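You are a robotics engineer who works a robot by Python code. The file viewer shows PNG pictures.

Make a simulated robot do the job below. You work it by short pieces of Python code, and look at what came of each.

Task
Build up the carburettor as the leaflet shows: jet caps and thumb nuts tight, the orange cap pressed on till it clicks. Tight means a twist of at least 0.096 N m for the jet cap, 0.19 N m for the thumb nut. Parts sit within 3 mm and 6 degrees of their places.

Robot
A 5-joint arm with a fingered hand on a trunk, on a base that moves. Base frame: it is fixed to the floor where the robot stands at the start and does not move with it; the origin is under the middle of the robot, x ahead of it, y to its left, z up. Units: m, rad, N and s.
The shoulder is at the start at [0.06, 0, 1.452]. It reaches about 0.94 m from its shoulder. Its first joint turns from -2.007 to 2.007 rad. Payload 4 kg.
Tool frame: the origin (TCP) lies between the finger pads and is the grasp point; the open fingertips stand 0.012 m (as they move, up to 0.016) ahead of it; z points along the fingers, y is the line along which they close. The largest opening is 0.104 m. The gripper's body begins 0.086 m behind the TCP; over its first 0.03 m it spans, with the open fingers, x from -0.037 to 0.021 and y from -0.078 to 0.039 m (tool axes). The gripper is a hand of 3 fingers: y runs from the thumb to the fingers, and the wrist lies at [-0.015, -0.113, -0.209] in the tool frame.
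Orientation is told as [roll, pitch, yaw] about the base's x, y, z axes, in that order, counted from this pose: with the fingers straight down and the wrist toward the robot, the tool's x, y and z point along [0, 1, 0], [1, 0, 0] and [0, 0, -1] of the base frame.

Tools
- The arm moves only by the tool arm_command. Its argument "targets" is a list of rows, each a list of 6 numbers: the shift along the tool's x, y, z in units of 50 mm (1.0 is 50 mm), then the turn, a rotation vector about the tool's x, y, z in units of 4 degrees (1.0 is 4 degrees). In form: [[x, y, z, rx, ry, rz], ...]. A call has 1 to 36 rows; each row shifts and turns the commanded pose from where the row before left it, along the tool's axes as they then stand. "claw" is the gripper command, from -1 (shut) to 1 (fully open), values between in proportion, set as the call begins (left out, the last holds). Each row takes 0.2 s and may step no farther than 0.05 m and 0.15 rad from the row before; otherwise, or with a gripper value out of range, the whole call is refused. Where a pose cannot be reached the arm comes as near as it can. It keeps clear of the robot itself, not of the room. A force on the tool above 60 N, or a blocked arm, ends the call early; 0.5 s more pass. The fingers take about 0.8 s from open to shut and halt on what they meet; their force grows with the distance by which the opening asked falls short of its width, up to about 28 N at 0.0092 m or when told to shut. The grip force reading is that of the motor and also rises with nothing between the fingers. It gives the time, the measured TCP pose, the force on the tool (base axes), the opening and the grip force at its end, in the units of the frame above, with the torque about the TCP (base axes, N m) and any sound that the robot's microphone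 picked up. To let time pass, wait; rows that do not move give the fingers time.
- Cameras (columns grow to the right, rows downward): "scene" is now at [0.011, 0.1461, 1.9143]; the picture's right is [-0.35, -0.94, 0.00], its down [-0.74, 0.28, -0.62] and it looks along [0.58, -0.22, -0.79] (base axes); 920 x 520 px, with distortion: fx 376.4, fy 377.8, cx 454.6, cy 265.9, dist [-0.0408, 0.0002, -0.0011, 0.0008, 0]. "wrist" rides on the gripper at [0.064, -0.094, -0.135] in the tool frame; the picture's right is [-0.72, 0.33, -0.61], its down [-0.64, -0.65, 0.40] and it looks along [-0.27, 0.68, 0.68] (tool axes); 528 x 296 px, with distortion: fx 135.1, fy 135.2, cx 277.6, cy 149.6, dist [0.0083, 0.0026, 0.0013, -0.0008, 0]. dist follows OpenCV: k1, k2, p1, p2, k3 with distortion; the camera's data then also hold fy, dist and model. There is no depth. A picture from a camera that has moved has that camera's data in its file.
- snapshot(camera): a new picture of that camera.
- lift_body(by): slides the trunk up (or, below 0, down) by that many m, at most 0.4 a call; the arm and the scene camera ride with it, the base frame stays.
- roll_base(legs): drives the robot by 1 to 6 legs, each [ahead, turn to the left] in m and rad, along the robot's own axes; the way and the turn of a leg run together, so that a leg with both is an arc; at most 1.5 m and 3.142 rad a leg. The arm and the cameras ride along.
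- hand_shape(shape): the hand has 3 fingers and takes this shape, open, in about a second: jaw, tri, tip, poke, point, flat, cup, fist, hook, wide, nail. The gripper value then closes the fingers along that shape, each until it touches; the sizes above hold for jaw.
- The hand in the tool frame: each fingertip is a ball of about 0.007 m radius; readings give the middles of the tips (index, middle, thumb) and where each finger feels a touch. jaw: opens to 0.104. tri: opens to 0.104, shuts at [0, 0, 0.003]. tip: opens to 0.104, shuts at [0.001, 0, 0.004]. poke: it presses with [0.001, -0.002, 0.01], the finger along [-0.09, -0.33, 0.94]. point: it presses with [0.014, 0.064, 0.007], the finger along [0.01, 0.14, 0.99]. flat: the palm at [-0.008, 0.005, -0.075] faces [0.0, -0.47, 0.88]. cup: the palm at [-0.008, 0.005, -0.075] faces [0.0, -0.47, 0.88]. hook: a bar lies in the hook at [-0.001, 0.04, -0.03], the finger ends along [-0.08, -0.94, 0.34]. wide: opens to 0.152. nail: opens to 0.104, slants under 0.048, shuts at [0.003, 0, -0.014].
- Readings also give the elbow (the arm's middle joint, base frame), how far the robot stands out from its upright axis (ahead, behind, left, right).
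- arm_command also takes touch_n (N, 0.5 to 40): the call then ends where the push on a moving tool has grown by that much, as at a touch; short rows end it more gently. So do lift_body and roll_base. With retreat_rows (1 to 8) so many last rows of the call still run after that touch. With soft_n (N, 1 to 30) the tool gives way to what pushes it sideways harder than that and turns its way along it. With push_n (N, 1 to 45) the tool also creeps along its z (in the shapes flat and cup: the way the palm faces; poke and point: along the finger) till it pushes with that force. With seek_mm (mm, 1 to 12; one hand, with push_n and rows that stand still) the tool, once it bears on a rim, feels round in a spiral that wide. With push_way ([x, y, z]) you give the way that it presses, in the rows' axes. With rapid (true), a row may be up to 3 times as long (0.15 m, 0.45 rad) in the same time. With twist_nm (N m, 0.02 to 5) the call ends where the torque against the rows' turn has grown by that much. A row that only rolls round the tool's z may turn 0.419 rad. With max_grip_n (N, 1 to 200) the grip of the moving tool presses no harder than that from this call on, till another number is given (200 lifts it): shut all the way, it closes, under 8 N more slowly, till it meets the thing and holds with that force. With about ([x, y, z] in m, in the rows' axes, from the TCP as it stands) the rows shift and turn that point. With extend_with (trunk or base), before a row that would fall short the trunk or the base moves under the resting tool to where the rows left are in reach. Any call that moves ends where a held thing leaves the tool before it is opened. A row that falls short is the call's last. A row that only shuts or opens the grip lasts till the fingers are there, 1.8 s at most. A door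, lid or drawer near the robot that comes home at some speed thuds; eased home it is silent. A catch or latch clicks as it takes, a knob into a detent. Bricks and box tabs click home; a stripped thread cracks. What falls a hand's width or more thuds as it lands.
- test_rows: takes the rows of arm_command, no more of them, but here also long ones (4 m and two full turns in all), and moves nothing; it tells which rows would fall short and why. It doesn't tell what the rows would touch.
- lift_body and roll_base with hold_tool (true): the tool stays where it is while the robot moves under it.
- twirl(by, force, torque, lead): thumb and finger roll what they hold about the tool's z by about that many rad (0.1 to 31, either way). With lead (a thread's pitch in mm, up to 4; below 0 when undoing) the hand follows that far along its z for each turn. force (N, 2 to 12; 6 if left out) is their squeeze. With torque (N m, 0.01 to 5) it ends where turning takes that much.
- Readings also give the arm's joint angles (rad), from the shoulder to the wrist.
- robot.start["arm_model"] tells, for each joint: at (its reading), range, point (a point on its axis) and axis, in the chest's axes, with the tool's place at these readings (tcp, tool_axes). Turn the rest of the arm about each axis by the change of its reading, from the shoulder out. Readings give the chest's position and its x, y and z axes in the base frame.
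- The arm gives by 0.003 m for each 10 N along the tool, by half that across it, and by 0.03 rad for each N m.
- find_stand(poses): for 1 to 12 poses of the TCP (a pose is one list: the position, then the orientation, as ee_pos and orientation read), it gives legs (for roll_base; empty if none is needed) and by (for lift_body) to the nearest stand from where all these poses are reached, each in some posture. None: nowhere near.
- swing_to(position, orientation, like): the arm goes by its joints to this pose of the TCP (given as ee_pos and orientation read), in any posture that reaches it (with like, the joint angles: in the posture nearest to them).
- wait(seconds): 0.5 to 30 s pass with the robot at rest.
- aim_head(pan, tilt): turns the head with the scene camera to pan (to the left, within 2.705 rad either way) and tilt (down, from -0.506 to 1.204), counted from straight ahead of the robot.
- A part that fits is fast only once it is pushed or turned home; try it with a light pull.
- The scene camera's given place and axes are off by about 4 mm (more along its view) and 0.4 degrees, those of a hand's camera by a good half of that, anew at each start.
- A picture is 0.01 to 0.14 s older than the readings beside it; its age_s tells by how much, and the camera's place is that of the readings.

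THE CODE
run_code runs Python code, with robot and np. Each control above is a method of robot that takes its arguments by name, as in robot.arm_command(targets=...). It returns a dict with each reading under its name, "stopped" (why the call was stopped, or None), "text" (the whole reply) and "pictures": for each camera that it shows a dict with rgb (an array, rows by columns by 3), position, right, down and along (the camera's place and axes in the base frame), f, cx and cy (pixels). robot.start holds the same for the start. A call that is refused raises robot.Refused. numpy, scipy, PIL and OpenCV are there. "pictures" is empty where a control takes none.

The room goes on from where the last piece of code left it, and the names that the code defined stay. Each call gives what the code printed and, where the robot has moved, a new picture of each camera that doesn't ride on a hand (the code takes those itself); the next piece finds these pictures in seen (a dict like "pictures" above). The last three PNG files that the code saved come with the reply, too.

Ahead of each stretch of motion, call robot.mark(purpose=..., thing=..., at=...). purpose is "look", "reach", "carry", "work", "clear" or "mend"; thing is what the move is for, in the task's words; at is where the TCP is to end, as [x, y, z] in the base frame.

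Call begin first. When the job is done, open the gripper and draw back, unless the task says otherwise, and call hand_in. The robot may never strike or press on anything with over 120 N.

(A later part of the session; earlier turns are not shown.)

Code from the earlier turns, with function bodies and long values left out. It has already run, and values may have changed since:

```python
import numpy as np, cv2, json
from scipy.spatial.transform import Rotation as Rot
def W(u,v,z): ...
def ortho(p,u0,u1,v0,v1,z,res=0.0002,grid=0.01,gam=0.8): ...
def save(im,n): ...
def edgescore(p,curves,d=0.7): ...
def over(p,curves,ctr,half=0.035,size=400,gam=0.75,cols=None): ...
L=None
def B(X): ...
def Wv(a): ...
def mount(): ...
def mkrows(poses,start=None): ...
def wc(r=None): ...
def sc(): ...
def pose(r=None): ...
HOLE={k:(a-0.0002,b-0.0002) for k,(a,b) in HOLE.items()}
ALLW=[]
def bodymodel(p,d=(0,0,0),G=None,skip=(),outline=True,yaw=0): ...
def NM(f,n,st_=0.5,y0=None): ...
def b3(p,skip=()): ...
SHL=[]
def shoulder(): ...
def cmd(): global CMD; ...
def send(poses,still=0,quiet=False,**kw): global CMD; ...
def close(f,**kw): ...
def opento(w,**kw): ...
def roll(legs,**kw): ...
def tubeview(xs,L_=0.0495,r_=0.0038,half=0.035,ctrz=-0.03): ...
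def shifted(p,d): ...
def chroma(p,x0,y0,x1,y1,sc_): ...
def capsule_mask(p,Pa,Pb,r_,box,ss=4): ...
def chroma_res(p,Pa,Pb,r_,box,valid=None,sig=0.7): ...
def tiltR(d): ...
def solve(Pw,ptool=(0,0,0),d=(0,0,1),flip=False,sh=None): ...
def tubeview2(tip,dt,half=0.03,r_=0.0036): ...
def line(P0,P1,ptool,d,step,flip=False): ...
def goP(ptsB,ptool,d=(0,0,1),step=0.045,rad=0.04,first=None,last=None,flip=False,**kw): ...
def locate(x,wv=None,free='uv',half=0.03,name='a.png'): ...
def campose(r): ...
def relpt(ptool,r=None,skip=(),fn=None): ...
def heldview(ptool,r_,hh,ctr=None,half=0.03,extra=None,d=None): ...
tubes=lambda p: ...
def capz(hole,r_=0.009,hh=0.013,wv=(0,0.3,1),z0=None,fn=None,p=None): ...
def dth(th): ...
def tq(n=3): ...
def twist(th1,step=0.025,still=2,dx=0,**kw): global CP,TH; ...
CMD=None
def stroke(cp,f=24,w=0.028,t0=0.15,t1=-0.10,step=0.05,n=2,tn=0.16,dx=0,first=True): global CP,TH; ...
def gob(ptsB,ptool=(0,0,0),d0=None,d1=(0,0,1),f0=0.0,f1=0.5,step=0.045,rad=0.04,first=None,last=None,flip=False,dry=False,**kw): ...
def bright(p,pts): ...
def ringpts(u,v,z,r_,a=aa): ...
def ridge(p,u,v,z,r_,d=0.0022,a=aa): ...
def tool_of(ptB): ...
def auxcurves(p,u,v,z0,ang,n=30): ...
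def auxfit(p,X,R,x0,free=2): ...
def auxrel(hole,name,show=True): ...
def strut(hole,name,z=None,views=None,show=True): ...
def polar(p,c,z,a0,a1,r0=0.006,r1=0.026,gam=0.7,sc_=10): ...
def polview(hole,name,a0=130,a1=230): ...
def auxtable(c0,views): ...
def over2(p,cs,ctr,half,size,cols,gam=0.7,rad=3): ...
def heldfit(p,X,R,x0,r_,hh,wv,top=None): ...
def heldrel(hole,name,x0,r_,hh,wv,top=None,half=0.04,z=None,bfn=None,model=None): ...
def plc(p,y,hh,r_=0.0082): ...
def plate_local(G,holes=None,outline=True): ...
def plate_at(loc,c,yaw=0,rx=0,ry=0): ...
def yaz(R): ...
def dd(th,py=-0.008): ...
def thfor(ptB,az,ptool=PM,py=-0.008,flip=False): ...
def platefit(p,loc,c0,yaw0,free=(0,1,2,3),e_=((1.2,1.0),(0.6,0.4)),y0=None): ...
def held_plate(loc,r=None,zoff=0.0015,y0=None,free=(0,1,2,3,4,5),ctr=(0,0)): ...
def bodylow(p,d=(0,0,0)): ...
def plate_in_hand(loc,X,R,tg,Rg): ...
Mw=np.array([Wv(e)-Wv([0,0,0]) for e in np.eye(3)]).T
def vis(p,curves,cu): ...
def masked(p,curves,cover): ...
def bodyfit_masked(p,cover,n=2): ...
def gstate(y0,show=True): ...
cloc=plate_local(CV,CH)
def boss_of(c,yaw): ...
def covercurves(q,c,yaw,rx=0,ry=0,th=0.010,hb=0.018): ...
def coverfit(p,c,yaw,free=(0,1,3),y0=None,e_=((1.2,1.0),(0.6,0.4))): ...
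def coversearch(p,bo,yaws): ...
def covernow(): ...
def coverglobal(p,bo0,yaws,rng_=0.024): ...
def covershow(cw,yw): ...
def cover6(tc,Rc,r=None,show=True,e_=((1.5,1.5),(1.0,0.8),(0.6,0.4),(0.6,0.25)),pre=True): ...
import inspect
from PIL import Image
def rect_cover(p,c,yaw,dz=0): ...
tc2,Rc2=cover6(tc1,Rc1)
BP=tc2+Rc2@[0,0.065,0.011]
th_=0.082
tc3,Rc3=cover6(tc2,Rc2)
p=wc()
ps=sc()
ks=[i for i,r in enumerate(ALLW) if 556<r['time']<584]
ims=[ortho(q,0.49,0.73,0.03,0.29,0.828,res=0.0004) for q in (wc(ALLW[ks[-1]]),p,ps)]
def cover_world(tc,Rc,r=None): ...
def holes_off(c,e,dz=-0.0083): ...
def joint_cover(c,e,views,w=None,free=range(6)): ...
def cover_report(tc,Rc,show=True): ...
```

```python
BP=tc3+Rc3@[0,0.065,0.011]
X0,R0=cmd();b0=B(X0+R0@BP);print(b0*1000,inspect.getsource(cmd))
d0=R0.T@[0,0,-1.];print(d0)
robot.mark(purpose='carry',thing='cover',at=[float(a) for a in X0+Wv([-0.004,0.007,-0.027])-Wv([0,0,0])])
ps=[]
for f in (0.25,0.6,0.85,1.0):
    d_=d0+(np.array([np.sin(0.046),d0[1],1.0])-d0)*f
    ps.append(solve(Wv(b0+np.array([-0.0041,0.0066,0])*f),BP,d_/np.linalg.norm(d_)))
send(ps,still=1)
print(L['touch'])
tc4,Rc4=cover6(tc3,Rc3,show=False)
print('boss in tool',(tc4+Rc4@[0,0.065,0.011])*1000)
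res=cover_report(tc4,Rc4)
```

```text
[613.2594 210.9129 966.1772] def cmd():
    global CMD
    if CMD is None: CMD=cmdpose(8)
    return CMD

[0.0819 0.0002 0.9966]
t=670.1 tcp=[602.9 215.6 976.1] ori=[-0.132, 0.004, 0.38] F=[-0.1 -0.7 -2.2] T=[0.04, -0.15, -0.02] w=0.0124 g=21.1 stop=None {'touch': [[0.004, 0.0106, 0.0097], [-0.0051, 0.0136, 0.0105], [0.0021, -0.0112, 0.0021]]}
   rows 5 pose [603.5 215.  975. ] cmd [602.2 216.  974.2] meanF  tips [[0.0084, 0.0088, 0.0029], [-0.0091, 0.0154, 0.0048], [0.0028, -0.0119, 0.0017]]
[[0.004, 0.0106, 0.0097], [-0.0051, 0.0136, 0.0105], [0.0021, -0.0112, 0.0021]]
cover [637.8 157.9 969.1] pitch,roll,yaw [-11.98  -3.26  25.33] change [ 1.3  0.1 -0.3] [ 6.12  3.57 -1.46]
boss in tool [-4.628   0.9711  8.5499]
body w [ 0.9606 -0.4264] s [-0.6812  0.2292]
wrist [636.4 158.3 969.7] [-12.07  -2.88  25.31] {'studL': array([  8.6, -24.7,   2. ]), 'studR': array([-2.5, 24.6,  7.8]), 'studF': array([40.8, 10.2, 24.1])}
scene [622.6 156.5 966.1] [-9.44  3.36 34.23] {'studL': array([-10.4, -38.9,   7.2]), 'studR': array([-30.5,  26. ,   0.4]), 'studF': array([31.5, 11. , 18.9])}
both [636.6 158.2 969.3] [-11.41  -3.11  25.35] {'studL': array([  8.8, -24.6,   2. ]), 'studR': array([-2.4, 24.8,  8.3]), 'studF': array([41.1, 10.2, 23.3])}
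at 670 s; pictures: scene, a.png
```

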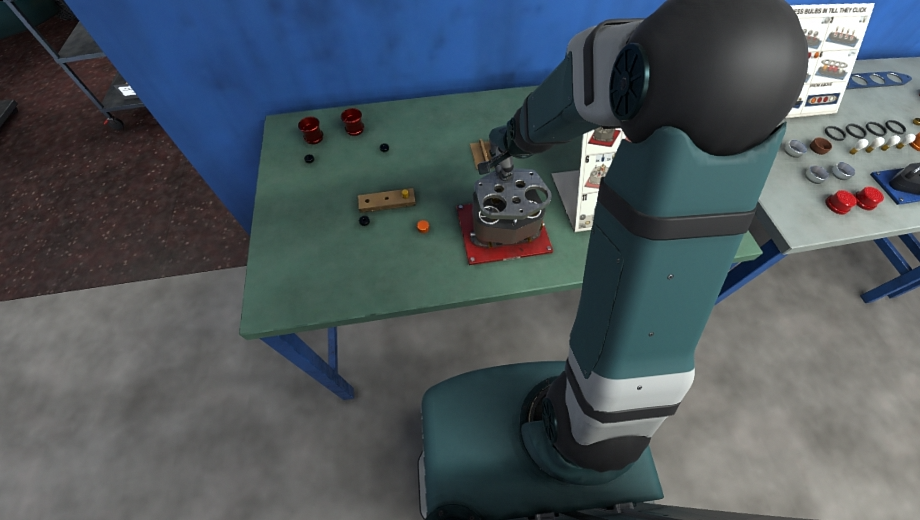

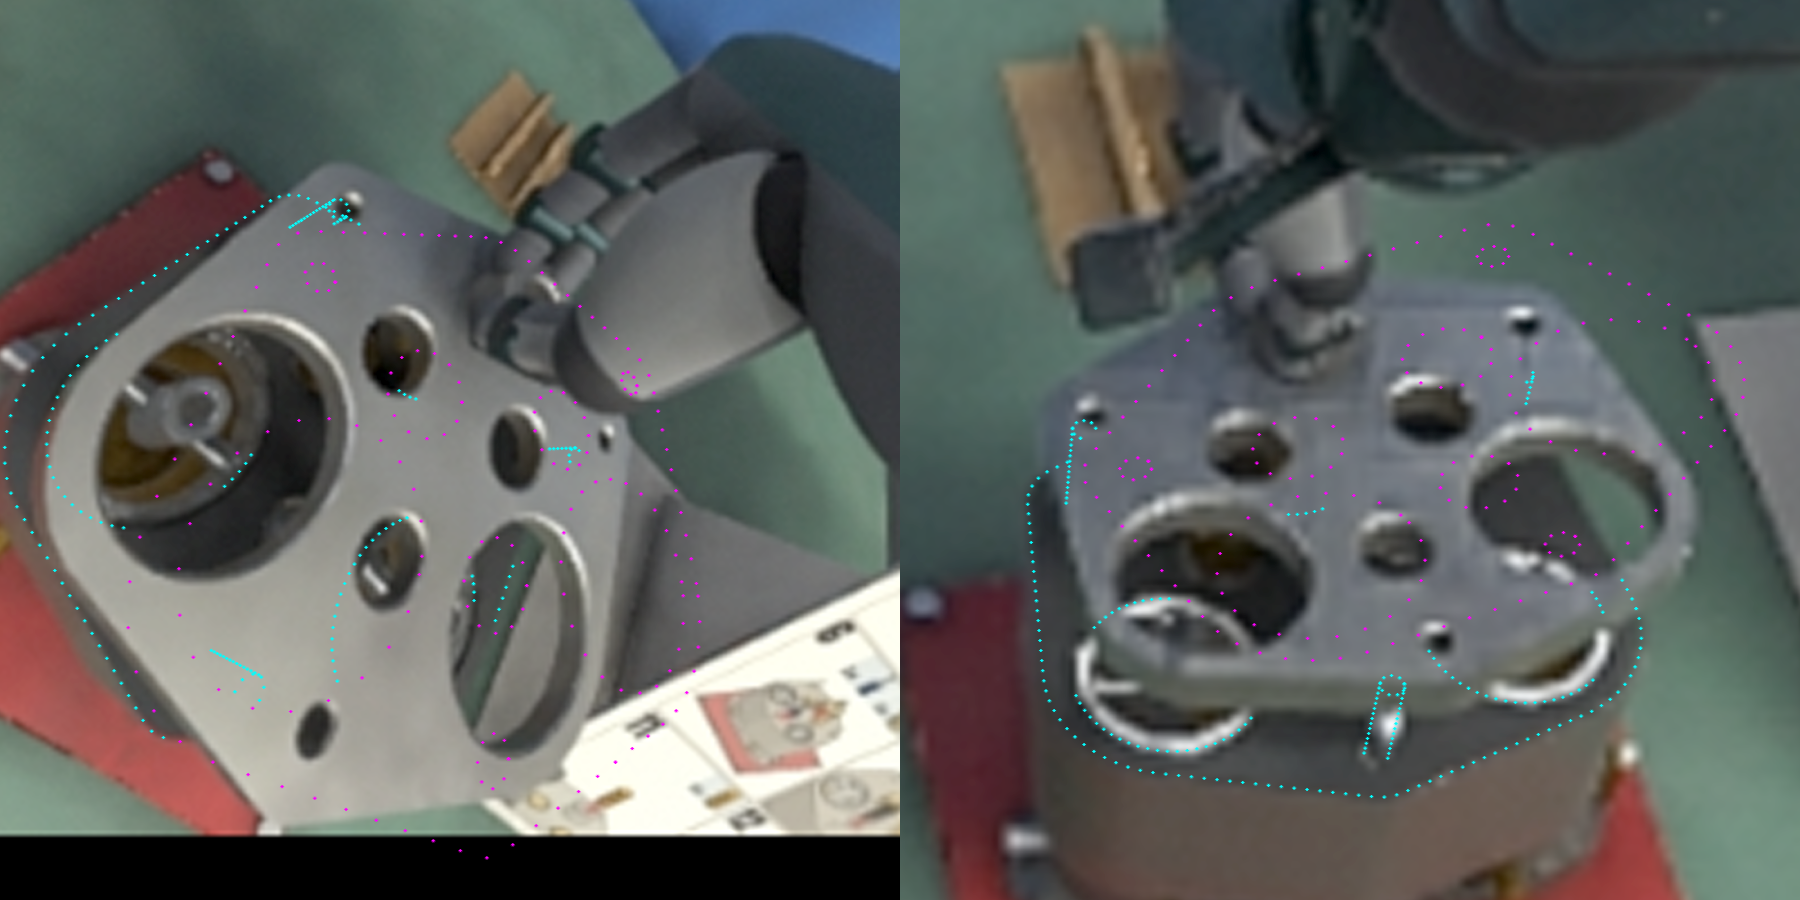

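```python
print(L['text'])
print('CMD d',CMD[1].T@[0,0,-1.],np.degrees(yaz(CMD[1])),' R0',R0.T@[0,0,-1.],np.degrees(yaz(R0)))
print('actual',pose()[1].T@[0,0,-1.],np.degrees(yaz(pose()[1])),'prev',pose(ALLW[-2])[1].T@[0,0,-1.],np.degrees(yaz(pose(ALLW[-2])[1])))
print(np.round(mkrows(ps,(X0,R0)),3))
print(B(shoulder())*1000,[B(s)*1000 for s in SHL[-4:]])
```

```text
time: 670.1
ee_pos: [0.7478, -0.3235, 0.9761]
orientation: [-0.132, 0.004, 0.38]
force: [-0.7, -0.1, -2.2]
wrist_torque: [0.04, -0.15, -0.02]
gripper_width: 0.0124
grip_force: 21.1
shape: tri
fingertips: [[0.0084, 0.0088, 0.0029], [-0.0091, 0.0154, 0.0048], [0.0028, -0.0119, 0.0017]]
touch: [[0.004, 0.0106, 0.0097], [-0.0051, 0.0136, 0.0105], [0.0021, -0.0112, 0.0021]]
joint angles: [0.002, 0.323, 0.0, 2.128, 0.0, 0.038, -0.218]
elbow: [0.3908, -0.4077, 1.4323]
joints allow a turn about the tool's z of: [0.0, 0.0]
trunk travel left (down, up): [-0.637, 0.353]
robot x, y, heading: [0.1902, -0.4488, 0.21]
stands out: [0.627, 0.286, 0.326, 0.326]
chest position: [0.191, -0.4483, 1.1237]
chest axes: [[0.9783, 0.207, -0.0002], [-0.207, 0.9783, 0.0], [0.0002, 0.0001, 1.0]]
head pan, tilt: [-0.098, 1.052]
CMD d [0.1276 0.0004 0.9918] 95.33321817006696  R0 [0.0819 0.0002 0.9966] 91.03708912396905
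actual [0.2047 0.0441 0.9778] 112.64955411530799 prev [0.1583 0.0261 0.987 ] 108.02865641258258
[[ 0.03   0.018  0.008 -0.177 -1.044 -1.508]
 [ 0.02   0.051 -0.005  0.031  0.181  0.204]
 [ 0.015  0.037 -0.003  0.02   0.129  0.147]
 [ 0.009  0.022 -0.002  0.012  0.077  0.089]]
[ 571.4025 -294.2794 1123.7321] [array([ 571.2196, -293.9879, 1123.676 ]), array([ 571.4396, -293.9478, 1123.682 ]), array([ 571.3557, -294.2358, 1123.594 ]), array([ 571.5076, -294.0718, 1123.688 ])]
at 670 s; pictures: none, as the robot has not moved
```

```python
R0=np.array([[0,1,0],[1,0,0],[0,0,-1.]])
import types,builtins
used=set()
def names(co):
    s=set(co.co_names)
    for c in co.co_consts:
        if isinstance(c,types.CodeType): s|=names(c)
    return s
for k_,f_ in list(globals().items()):
    if isinstance(f_,types.FunctionType) and f_.__globals__ is globals(): used|=names(f_.__code__)
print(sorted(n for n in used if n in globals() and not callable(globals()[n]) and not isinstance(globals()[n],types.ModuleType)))
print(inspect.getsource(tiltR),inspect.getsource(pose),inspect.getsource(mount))
CMD=None
print('actual',pose()[1].T@[0,0,-1.],np.degrees(yaz(pose()[1])),'cmd',cmd()[1].T@[0,0,-1.],np.degrees(yaz(cmd()[1])),B(cmd()[0])*1000)
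tc4,Rc4=cover6(tc3,Rc3,show=False)
print('boss in tool',(tc4+Rc4@[0,0.065,0.011])*1000)
res=cover_report(tc4,Rc4)
```

```text
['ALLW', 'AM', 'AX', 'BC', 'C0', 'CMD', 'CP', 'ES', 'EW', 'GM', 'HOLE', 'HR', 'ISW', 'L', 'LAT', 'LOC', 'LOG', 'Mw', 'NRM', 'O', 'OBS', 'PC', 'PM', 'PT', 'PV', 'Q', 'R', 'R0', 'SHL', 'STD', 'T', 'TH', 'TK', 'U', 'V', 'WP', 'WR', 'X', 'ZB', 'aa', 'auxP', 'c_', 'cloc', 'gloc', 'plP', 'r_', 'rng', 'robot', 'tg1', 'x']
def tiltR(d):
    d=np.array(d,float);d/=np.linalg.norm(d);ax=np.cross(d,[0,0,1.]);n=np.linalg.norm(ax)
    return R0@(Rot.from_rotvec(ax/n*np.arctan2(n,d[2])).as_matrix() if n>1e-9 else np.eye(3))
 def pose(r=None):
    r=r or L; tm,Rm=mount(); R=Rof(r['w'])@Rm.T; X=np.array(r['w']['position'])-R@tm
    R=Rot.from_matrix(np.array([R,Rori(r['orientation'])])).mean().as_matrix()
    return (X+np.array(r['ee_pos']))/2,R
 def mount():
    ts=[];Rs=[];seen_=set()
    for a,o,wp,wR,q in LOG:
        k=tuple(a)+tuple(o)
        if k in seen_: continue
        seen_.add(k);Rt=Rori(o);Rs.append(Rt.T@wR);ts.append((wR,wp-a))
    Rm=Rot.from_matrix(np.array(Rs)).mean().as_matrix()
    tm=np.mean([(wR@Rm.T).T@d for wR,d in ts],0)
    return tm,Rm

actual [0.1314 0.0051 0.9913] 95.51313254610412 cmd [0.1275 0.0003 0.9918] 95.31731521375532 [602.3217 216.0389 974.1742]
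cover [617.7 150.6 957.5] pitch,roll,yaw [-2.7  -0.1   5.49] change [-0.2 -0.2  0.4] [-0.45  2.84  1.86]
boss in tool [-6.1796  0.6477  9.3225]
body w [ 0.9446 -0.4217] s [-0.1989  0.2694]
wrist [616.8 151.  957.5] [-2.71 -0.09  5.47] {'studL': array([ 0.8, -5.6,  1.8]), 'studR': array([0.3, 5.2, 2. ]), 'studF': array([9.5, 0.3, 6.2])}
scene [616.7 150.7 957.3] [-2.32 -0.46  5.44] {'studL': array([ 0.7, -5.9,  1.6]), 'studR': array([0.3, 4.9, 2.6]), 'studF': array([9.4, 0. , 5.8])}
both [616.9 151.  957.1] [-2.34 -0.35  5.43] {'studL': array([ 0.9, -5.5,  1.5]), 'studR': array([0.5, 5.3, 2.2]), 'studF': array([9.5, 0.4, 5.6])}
at 670 s; pictures: scene, a.png
```

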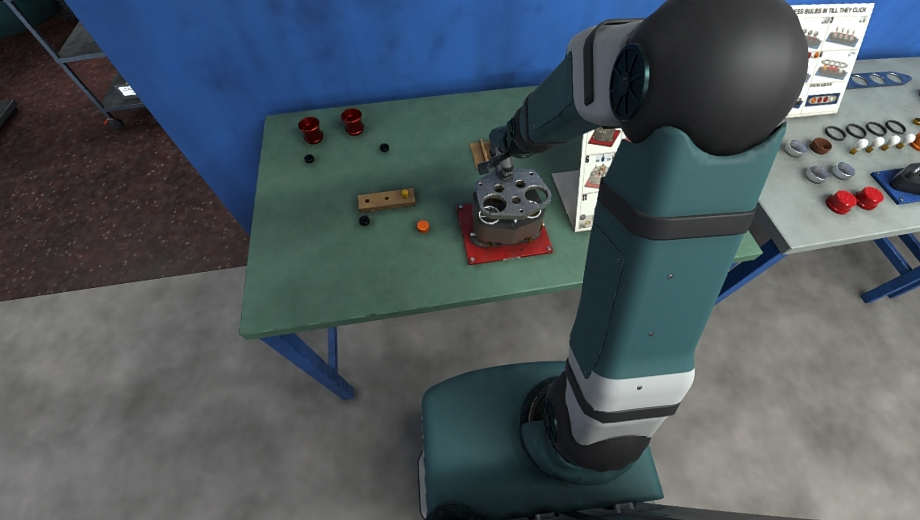

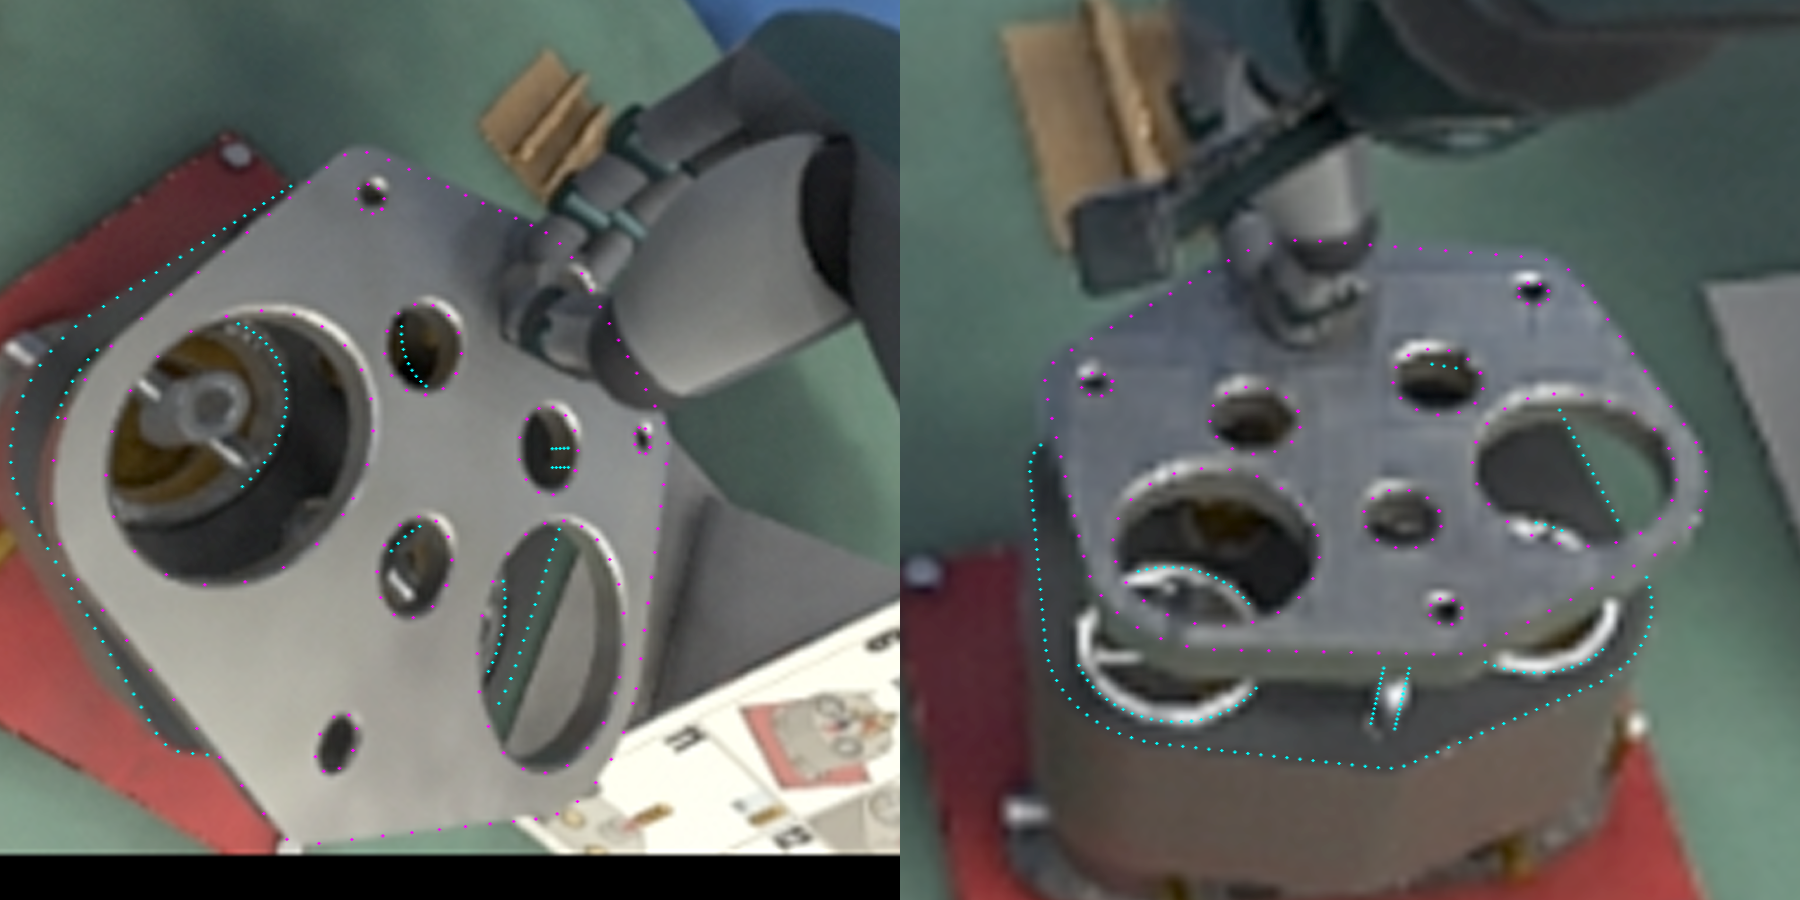

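```python
BP=tc4+Rc4@[0,0.065,0.011]
Xa,Ra=cmd();ba=B(Xa+Ra@BP);print(ba*1000)
ps=[solve(Wv(ba+np.array([-0.0003,0.0002,-0.0003])*f),BP,dth(t_)) for f,t_ in((0.3,0.105),(0.6,0.078),(0.8,0.056),(0.9,0.042),(1,0.034))]
send(ps,still=1)
print(L['touch'])
tc5,Rc5=cover6(tc4,Rc4,show=False)
print('boss in tool',(tc5+Rc5@[0,0.065,0.011])*1000)
res=cover_report(tc5,Rc5)
```

```text
[609.5487 217.3592 965.7159]
t=672.2 tcp=[602.5 217.  975.6] ori=[-0.035, 0.001, 0.242] F=[ 0.8 -1.  -3.2] T=[0.02, -0.13, -0.02] w=0.0126 g=21.2 stop=None {'touch': [[0.0055, 0.0096, 0.01], [-0.0059, 0.0141, 0.0106], [0.0011, -0.0093, 0.0018]]}
   rows 6 pose [602.4 217.6 975.1] cmd [602.7 217.2 974.5] meanF  tips [[0.0091, 0.0089, 0.0029], [-0.0088, 0.0161, 0.0053], [0.0017, -0.0123, 0.0018]]
[[0.0055, 0.0096, 0.01], [-0.0059, 0.0141, 0.0106], [0.0011, -0.0093, 0.0018]]
cover [610.6 153.3 959.2] pitch,roll,yaw [-3.83  0.73  0.63] change [-1.   0.4 -0.3] [ 1.07 -4.71 -2.95]
boss in tool [-7.1847  1.0448  9.0539]
body w [0.4335 0.894 ] s [-0.3972  0.3797]
wrist [610.1 152.5 959.2] [-3.79  0.74  0.62] {'studL': array([-1.4,  0.7,  3.2]), 'studR': array([-1.3,  1.8,  1.7]), 'studF': array([-0.2,  1.5,  8.6])}
scene [610.3 150.9 959.3] [-3.48  0.76  0.43] {'studL': array([-1.1, -0.5,  3.6]), 'studR': array([-1. ,  0.1,  2.1]), 'studF': array([-0.1, -0. ,  8.4])}
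both [610.6 152.5 957.9] [-3.41  0.24  0.51] {'studL': array([-0.8,  1. ,  1.8]), 'studR': array([-0.7,  1.8,  1.3]), 'studF': array([0.3, 1.6, 7.1])}
at 672 s; pictures: scene, a.png
```

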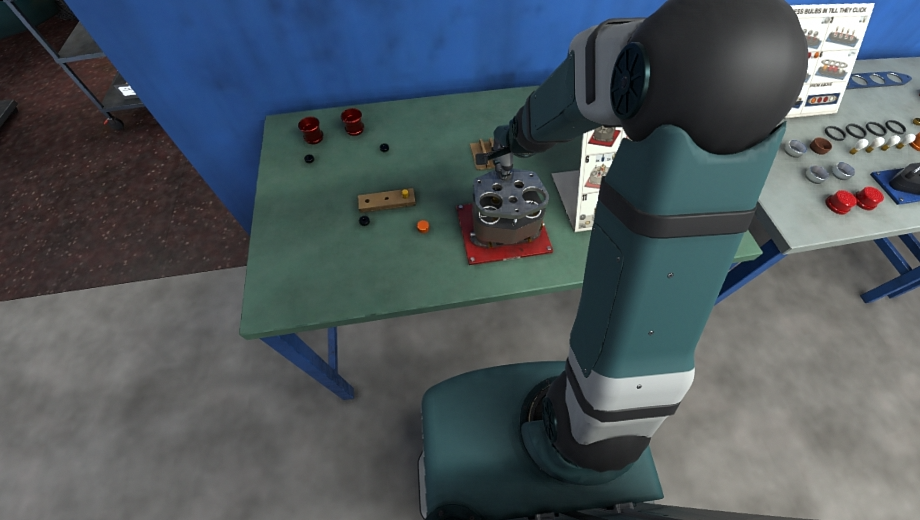

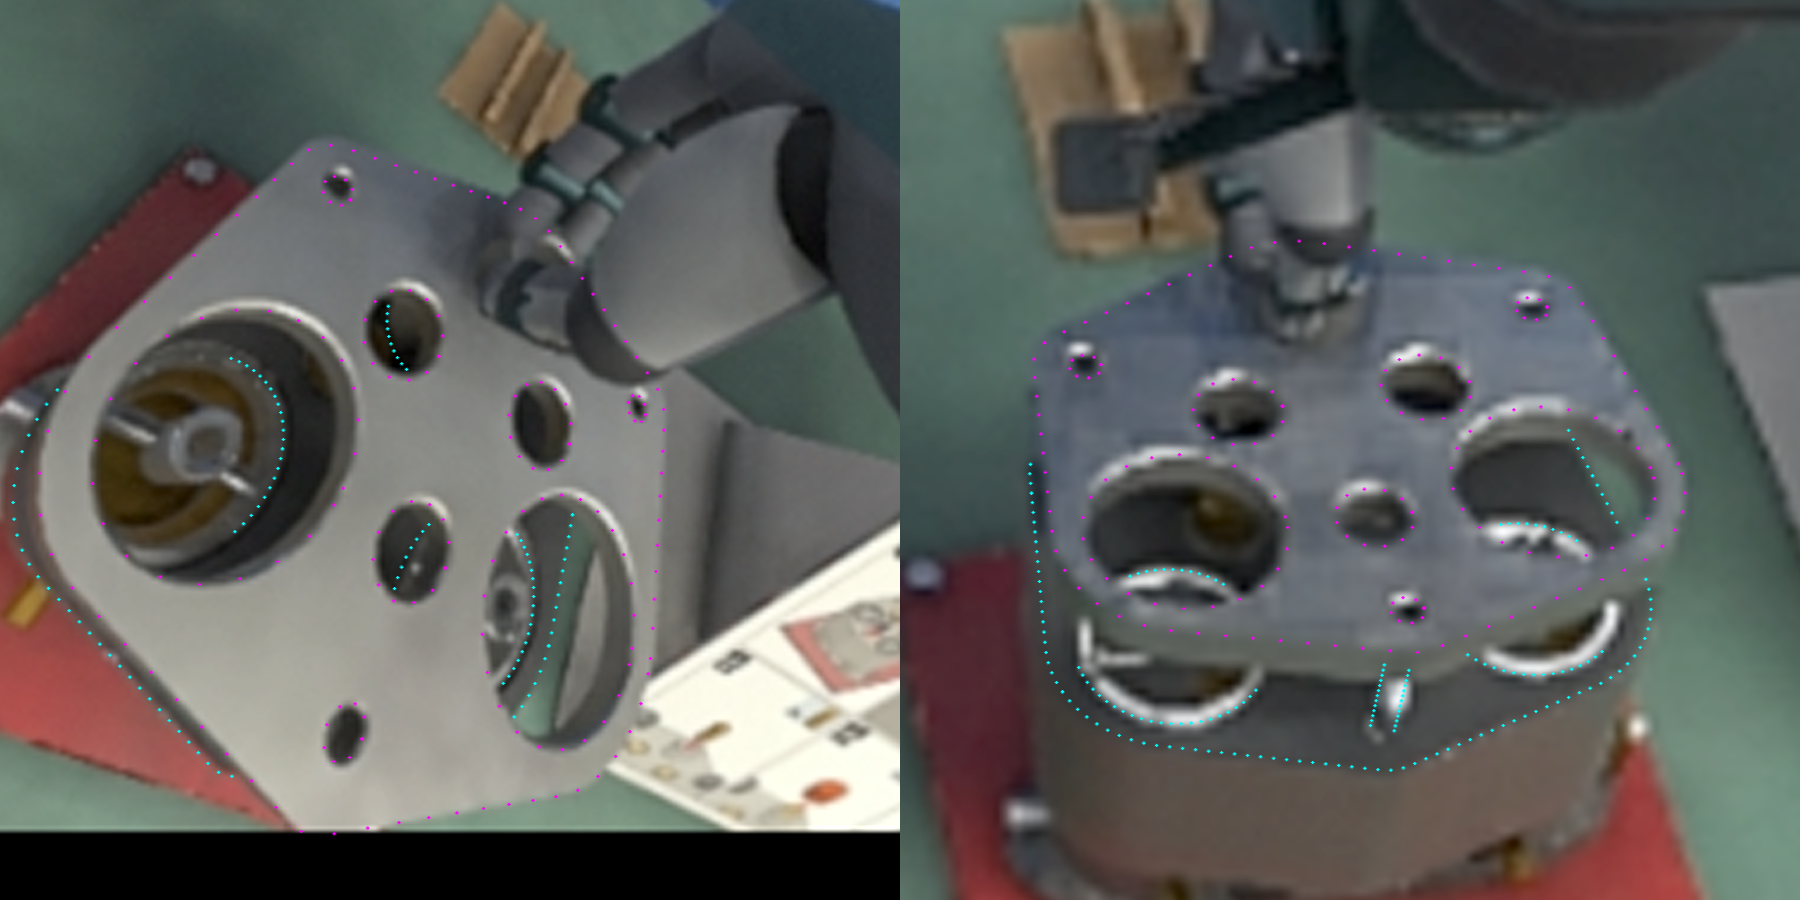

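```python
PVT=tc5+Rc5@[0,0.058,-0.0083]
Xa,Ra=cmd();ba=B(Xa+Ra@PVT);print(ba*1000)
seq=[((0.5,-0.2,-0.2),0.031,-0.012),((1.0,-0.5,-0.6),0.029,-0.028),((1.3,-0.7,-1.2),0.027,-0.040),((1.1,-1.1,-2.0),0.027,-0.044),((0.9,-0.6,-3.0),0.027,-0.044),((1.2,-0.4,-4.2),0.027,-0.044),((1.1,-0.6,-6.0),0.027,-0.044),((1.1,-0.6,-8.5),0.027,-0.044)]
ps=[solve(Wv(ba+np.array(d_)*1e-3),PVT,dd(t_,py_)) for d_,t_,py_ in seq]
send(ps,touch_n=7.0)
print(L['touch'])
tc6,Rc6=cover6(tc5,Rc5,show=False)
print('boss in tool',(tc6+Rc6@[0,0.065,0.011])*1000)
res=cover_report(tc6,Rc6)
```

```text
[610.0591 209.7031 946.903 ]
t=674.2 tcp=[603.2 216.4 966.4] ori=[-0.029, -0.04, 0.231] F=[ 0.7 -0.9 -3. ] T=[0.03, -0.14, 0.04] w=0.0124 g=21.0 stop=None {'touch': [[0.0046, 0.01, 0.0099], [-0.0064, 0.014, 0.0107], [0.0027, -0.0101, 0.0029]]}
   rows 8 pose [603.5 215.6 966.7] cmd [604.1 215.5 966.4] meanF  tips [[0.0087, 0.0094, 0.0032], [-0.0092, 0.0165, 0.0047], [0.0017, -0.0123, 0.0018]]
[[0.0046, 0.01, 0.0099], [-0.0064, 0.014, 0.0107], [0.0027, -0.0101, 0.0029]]
cover [611.3 150.7 947.5] pitch,roll,yaw [-0.56  1.7  -0.06] change [-0.4  0.1  0.3] [-0.83  0.7  -0.01]
boss in tool [-7.5379  1.1376  9.3187]
body w [ 0.9664 -0.7223] s [-0.1765  0.3243]
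wrist [610.3 151.4 947.5] [-0.52  1.72 -0.05] {'studL': array([-0.7,  1. , -4.2]), 'studR': array([-0.6,  0.7, -7.7]), 'studF': array([-0.6,  0.9, -5.1])}
scene [610.4 149.2 948.5] [-1.01  2.54  0.61] {'studL': array([-1.4, -2. , -2.9]), 'studR': array([-1.4, -0.9, -8. ]), 'studF': array([-0.2, -1.4, -3.8])}
both [610.8 151.4 946.5] [-0.48  1.25 -0.14] {'studL': array([-0. ,  1.1, -5.6]), 'studR': array([ 0. ,  0.6, -8.2]), 'studF': array([-0. ,  0.8, -6.1])}
at 674 s; pictures: scene, a.png
```

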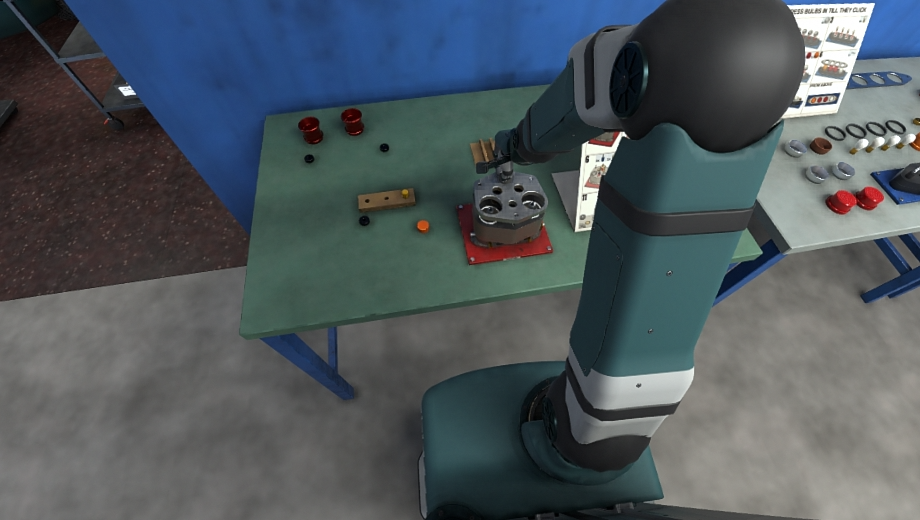

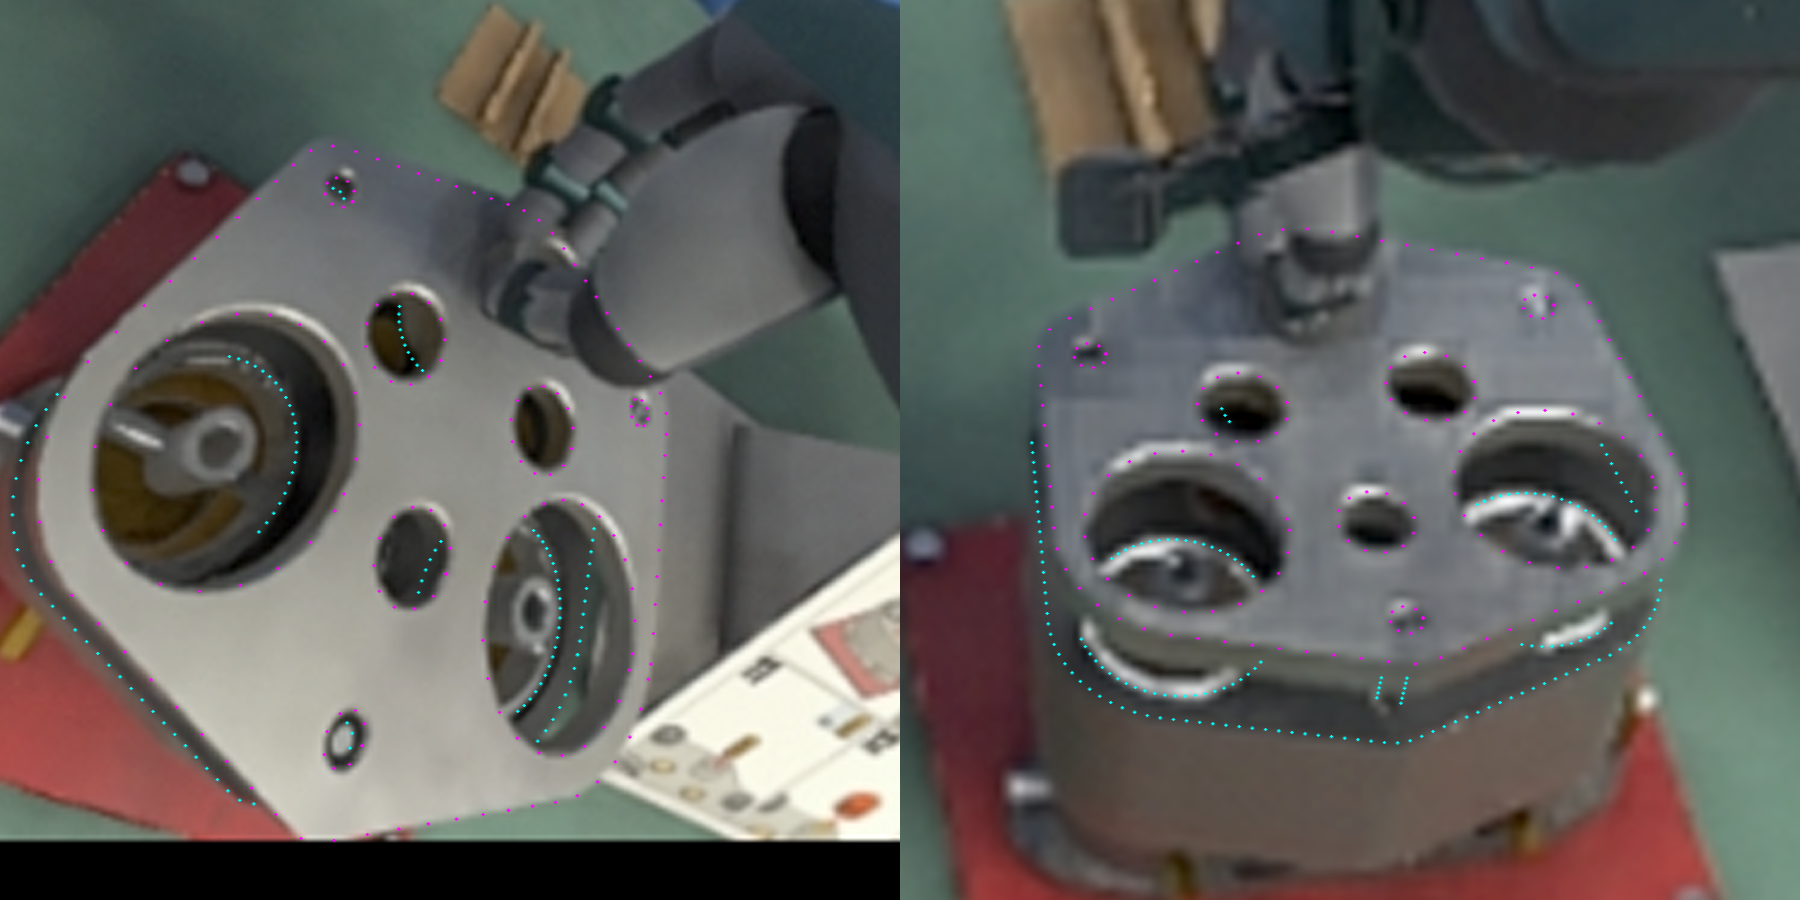

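```python
Xa,Ra=cmd();ba=B(Xa+Ra@PVT);print(ba*1000)
ps=[solve(Wv(ba+np.array([0.0001,-0.0002,-z_*1e-3])),PVT,dd(0.027,-0.044)) for z_ in (3.5,8,12.5,16,18.5,20.5,22.5,24)]
send(ps,touch_n=9.0)
print(L['touch'])
tc7,Rc7=cover6(tc6,Rc6,show=False)
res=cover_report(tc7,Rc7)
```

```text
[611.1591 209.1031 938.403 ]
t=676.0 tcp=[604.7 215.9 955.8] ori=[-0.028, -0.048, 0.228] F=[ 4.2 -1.4 10.9] T=[0.03, 0.01, 0.0] w=0.005 g=21.1 stop=stopped in row 7: the force on the tool changed by as much as was asked; the commanded pose now lies on the row's line, as far along as the tool got 
   rows 8 pose [605.4 216.  955.6] cmd None meanF  tips [[0.0076, -0.0014, 0.0006], [-0.0111, -0.0004, -0.0021], [-0.0002, 0.0101, -0.0061]]
Traceback (most recent call last):
  File "code211", line 4, in <module>
    print(L['touch'])
          ~^^^^^^^^^
KeyError: 'touch'
at 676 s; pictures: scene
```

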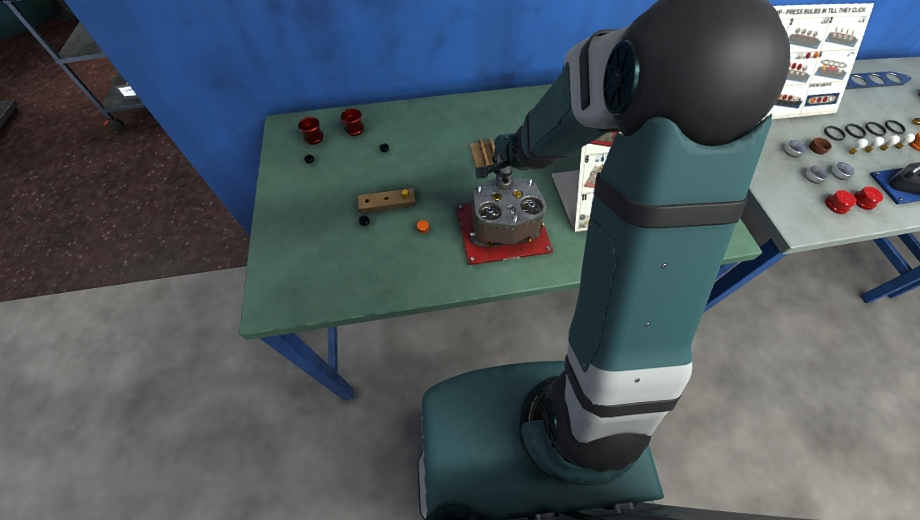

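```python
print(L['text'])
p=wc();ps=sc()
c_,e_=np.array([0.6107,0.1508,0.9275]),np.zeros(3)
for n,v in(('wrist',[p]),('scene',[ps])):
    c2,e2=joint_cover(c_,e_,v);print(n,np.round(c2*1000,1),np.round(np.degrees(e2),2))
cu=plate_at(cloc,c2,e2[2],e2[0],e2[1])
save(np.hstack([over(q,[],W(0.61,0.17,0.927),0.11,900,gam=0.75) for q in(p,ps)]),'a.png')
```

```text
time: 676.0
ee_pos: [0.7486, -0.3251, 0.9558]
orientation: [-0.028, -0.048, 0.228]
force: [-0.2, -4.4, 10.9]
wrist_torque: [0.03, 0.01, 0.0]
gripper_width: 0.005
grip_force: 21.1
shape: tri
fingertips: [[0.0076, -0.0014, 0.0006], [-0.0111, -0.0004, -0.0021], [-0.0002, 0.0101, -0.0061]]
joint angles: [0.016, 0.365, 0.0, 2.166, 0.0, -0.082, -0.045]
elbow: [0.4012, -0.4047, 1.4301]
joints allow a turn about the tool's z of: [0.0, 0.0]
trunk travel left (down, up): [-0.637, 0.353]
robot x, y, heading: [0.1902, -0.4487, 0.21]
stands out: [0.617, 0.286, 0.326, 0.326]
chest position: [0.1896, -0.4481, 1.1247]
chest axes: [[0.9784, 0.2066, 0.001], [-0.2066, 0.9784, 0.0004], [-0.0009, -0.0006, 1.0]]
head pan, tilt: [-0.098, 1.052]
stopped in row 7: the force on the tool changed by as much as was asked; the commanded pose now lies on the row's line, as far along as the tool got
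wrist [613.8 151.4 928.1] [-0.27 -0.18 -0.09]
scene [612.1 152.1 926.2] [-0.99 -0.14 -0.21]
at 676 s; pictures: a.png
```

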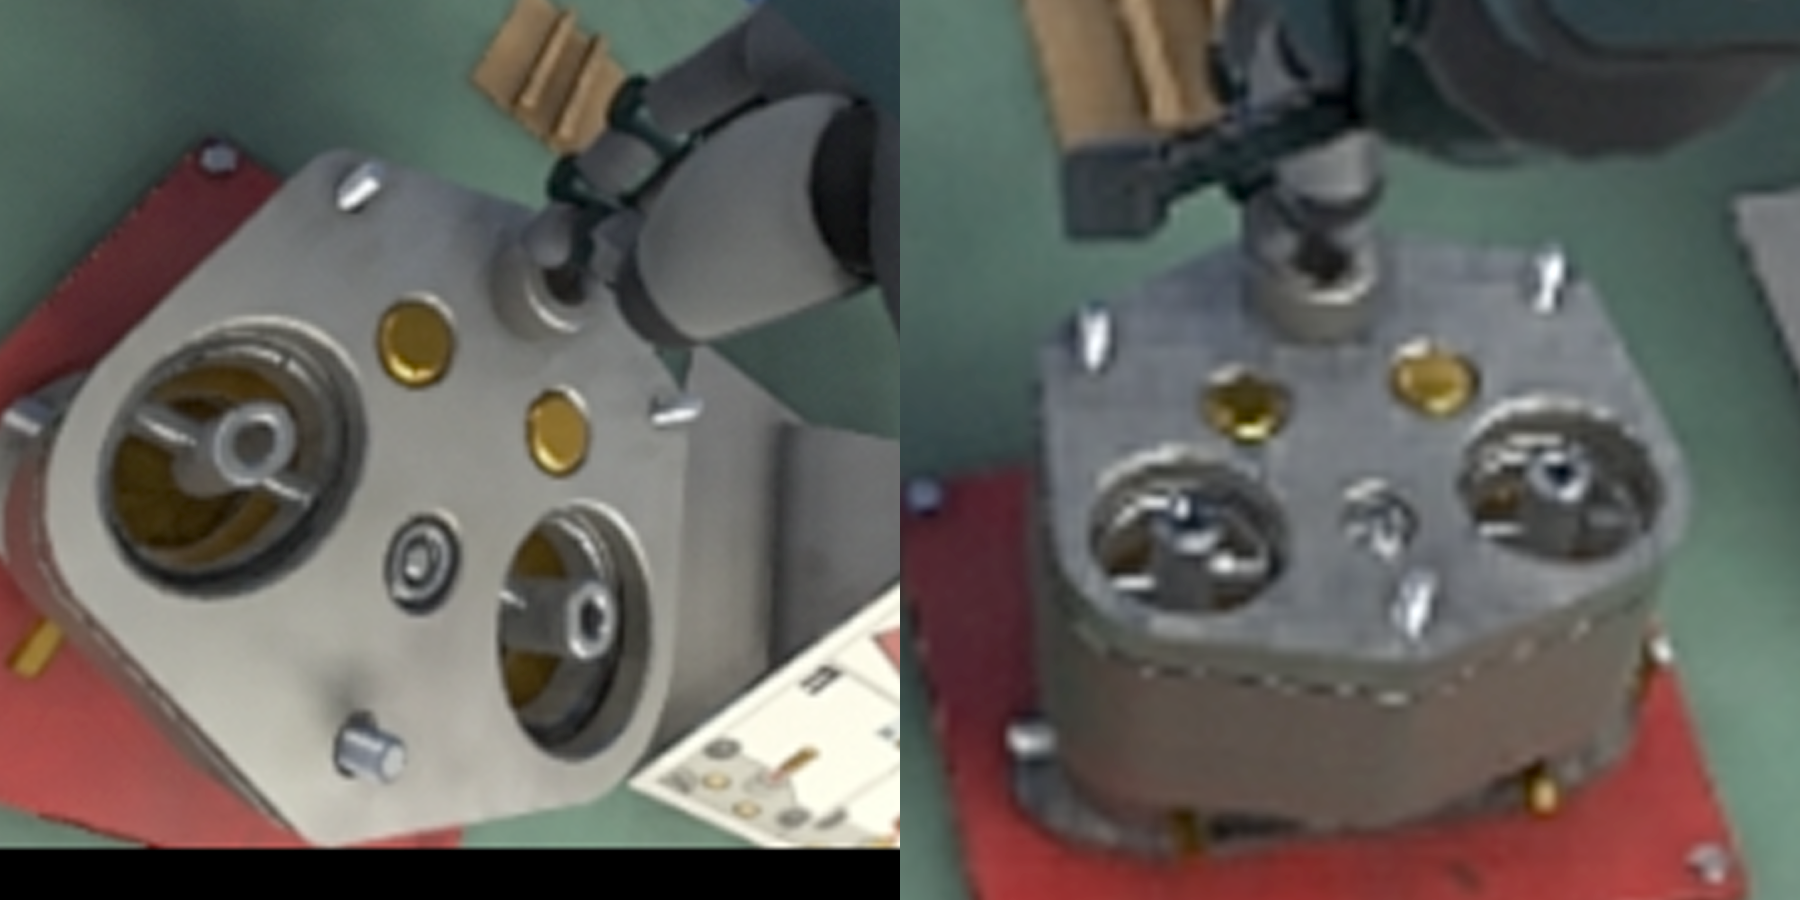

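```python
robot.mark(purpose='clear',thing='cover',at=[float(a) for a in W(0.59,0.205,1.02)])
gob([[0.6045,0.2158,0.975],[0.59,0.205,1.02]],(0,0,0),f0=0.2,f1=1.0,step=0.03,first=0.008,rad=0.01)
ps=sc();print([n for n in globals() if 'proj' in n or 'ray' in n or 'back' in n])
Image.fromarray(ps['rgb']).resize((1840,1040),Image.BICUBIC).save('s.png')
save(np.array(ortho(ps,-0.15,0.95,-0.75,0.35,0.0,res=0.0012,grid=0.1)),'a.png')
```

```text
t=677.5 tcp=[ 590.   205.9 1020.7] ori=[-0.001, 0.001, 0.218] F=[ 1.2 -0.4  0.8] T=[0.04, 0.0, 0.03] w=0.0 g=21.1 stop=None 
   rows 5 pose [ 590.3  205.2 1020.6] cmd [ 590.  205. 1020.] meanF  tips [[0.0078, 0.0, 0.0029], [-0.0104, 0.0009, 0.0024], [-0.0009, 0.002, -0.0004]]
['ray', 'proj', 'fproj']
at 678 s; pictures: scene, s.png, a.png
```

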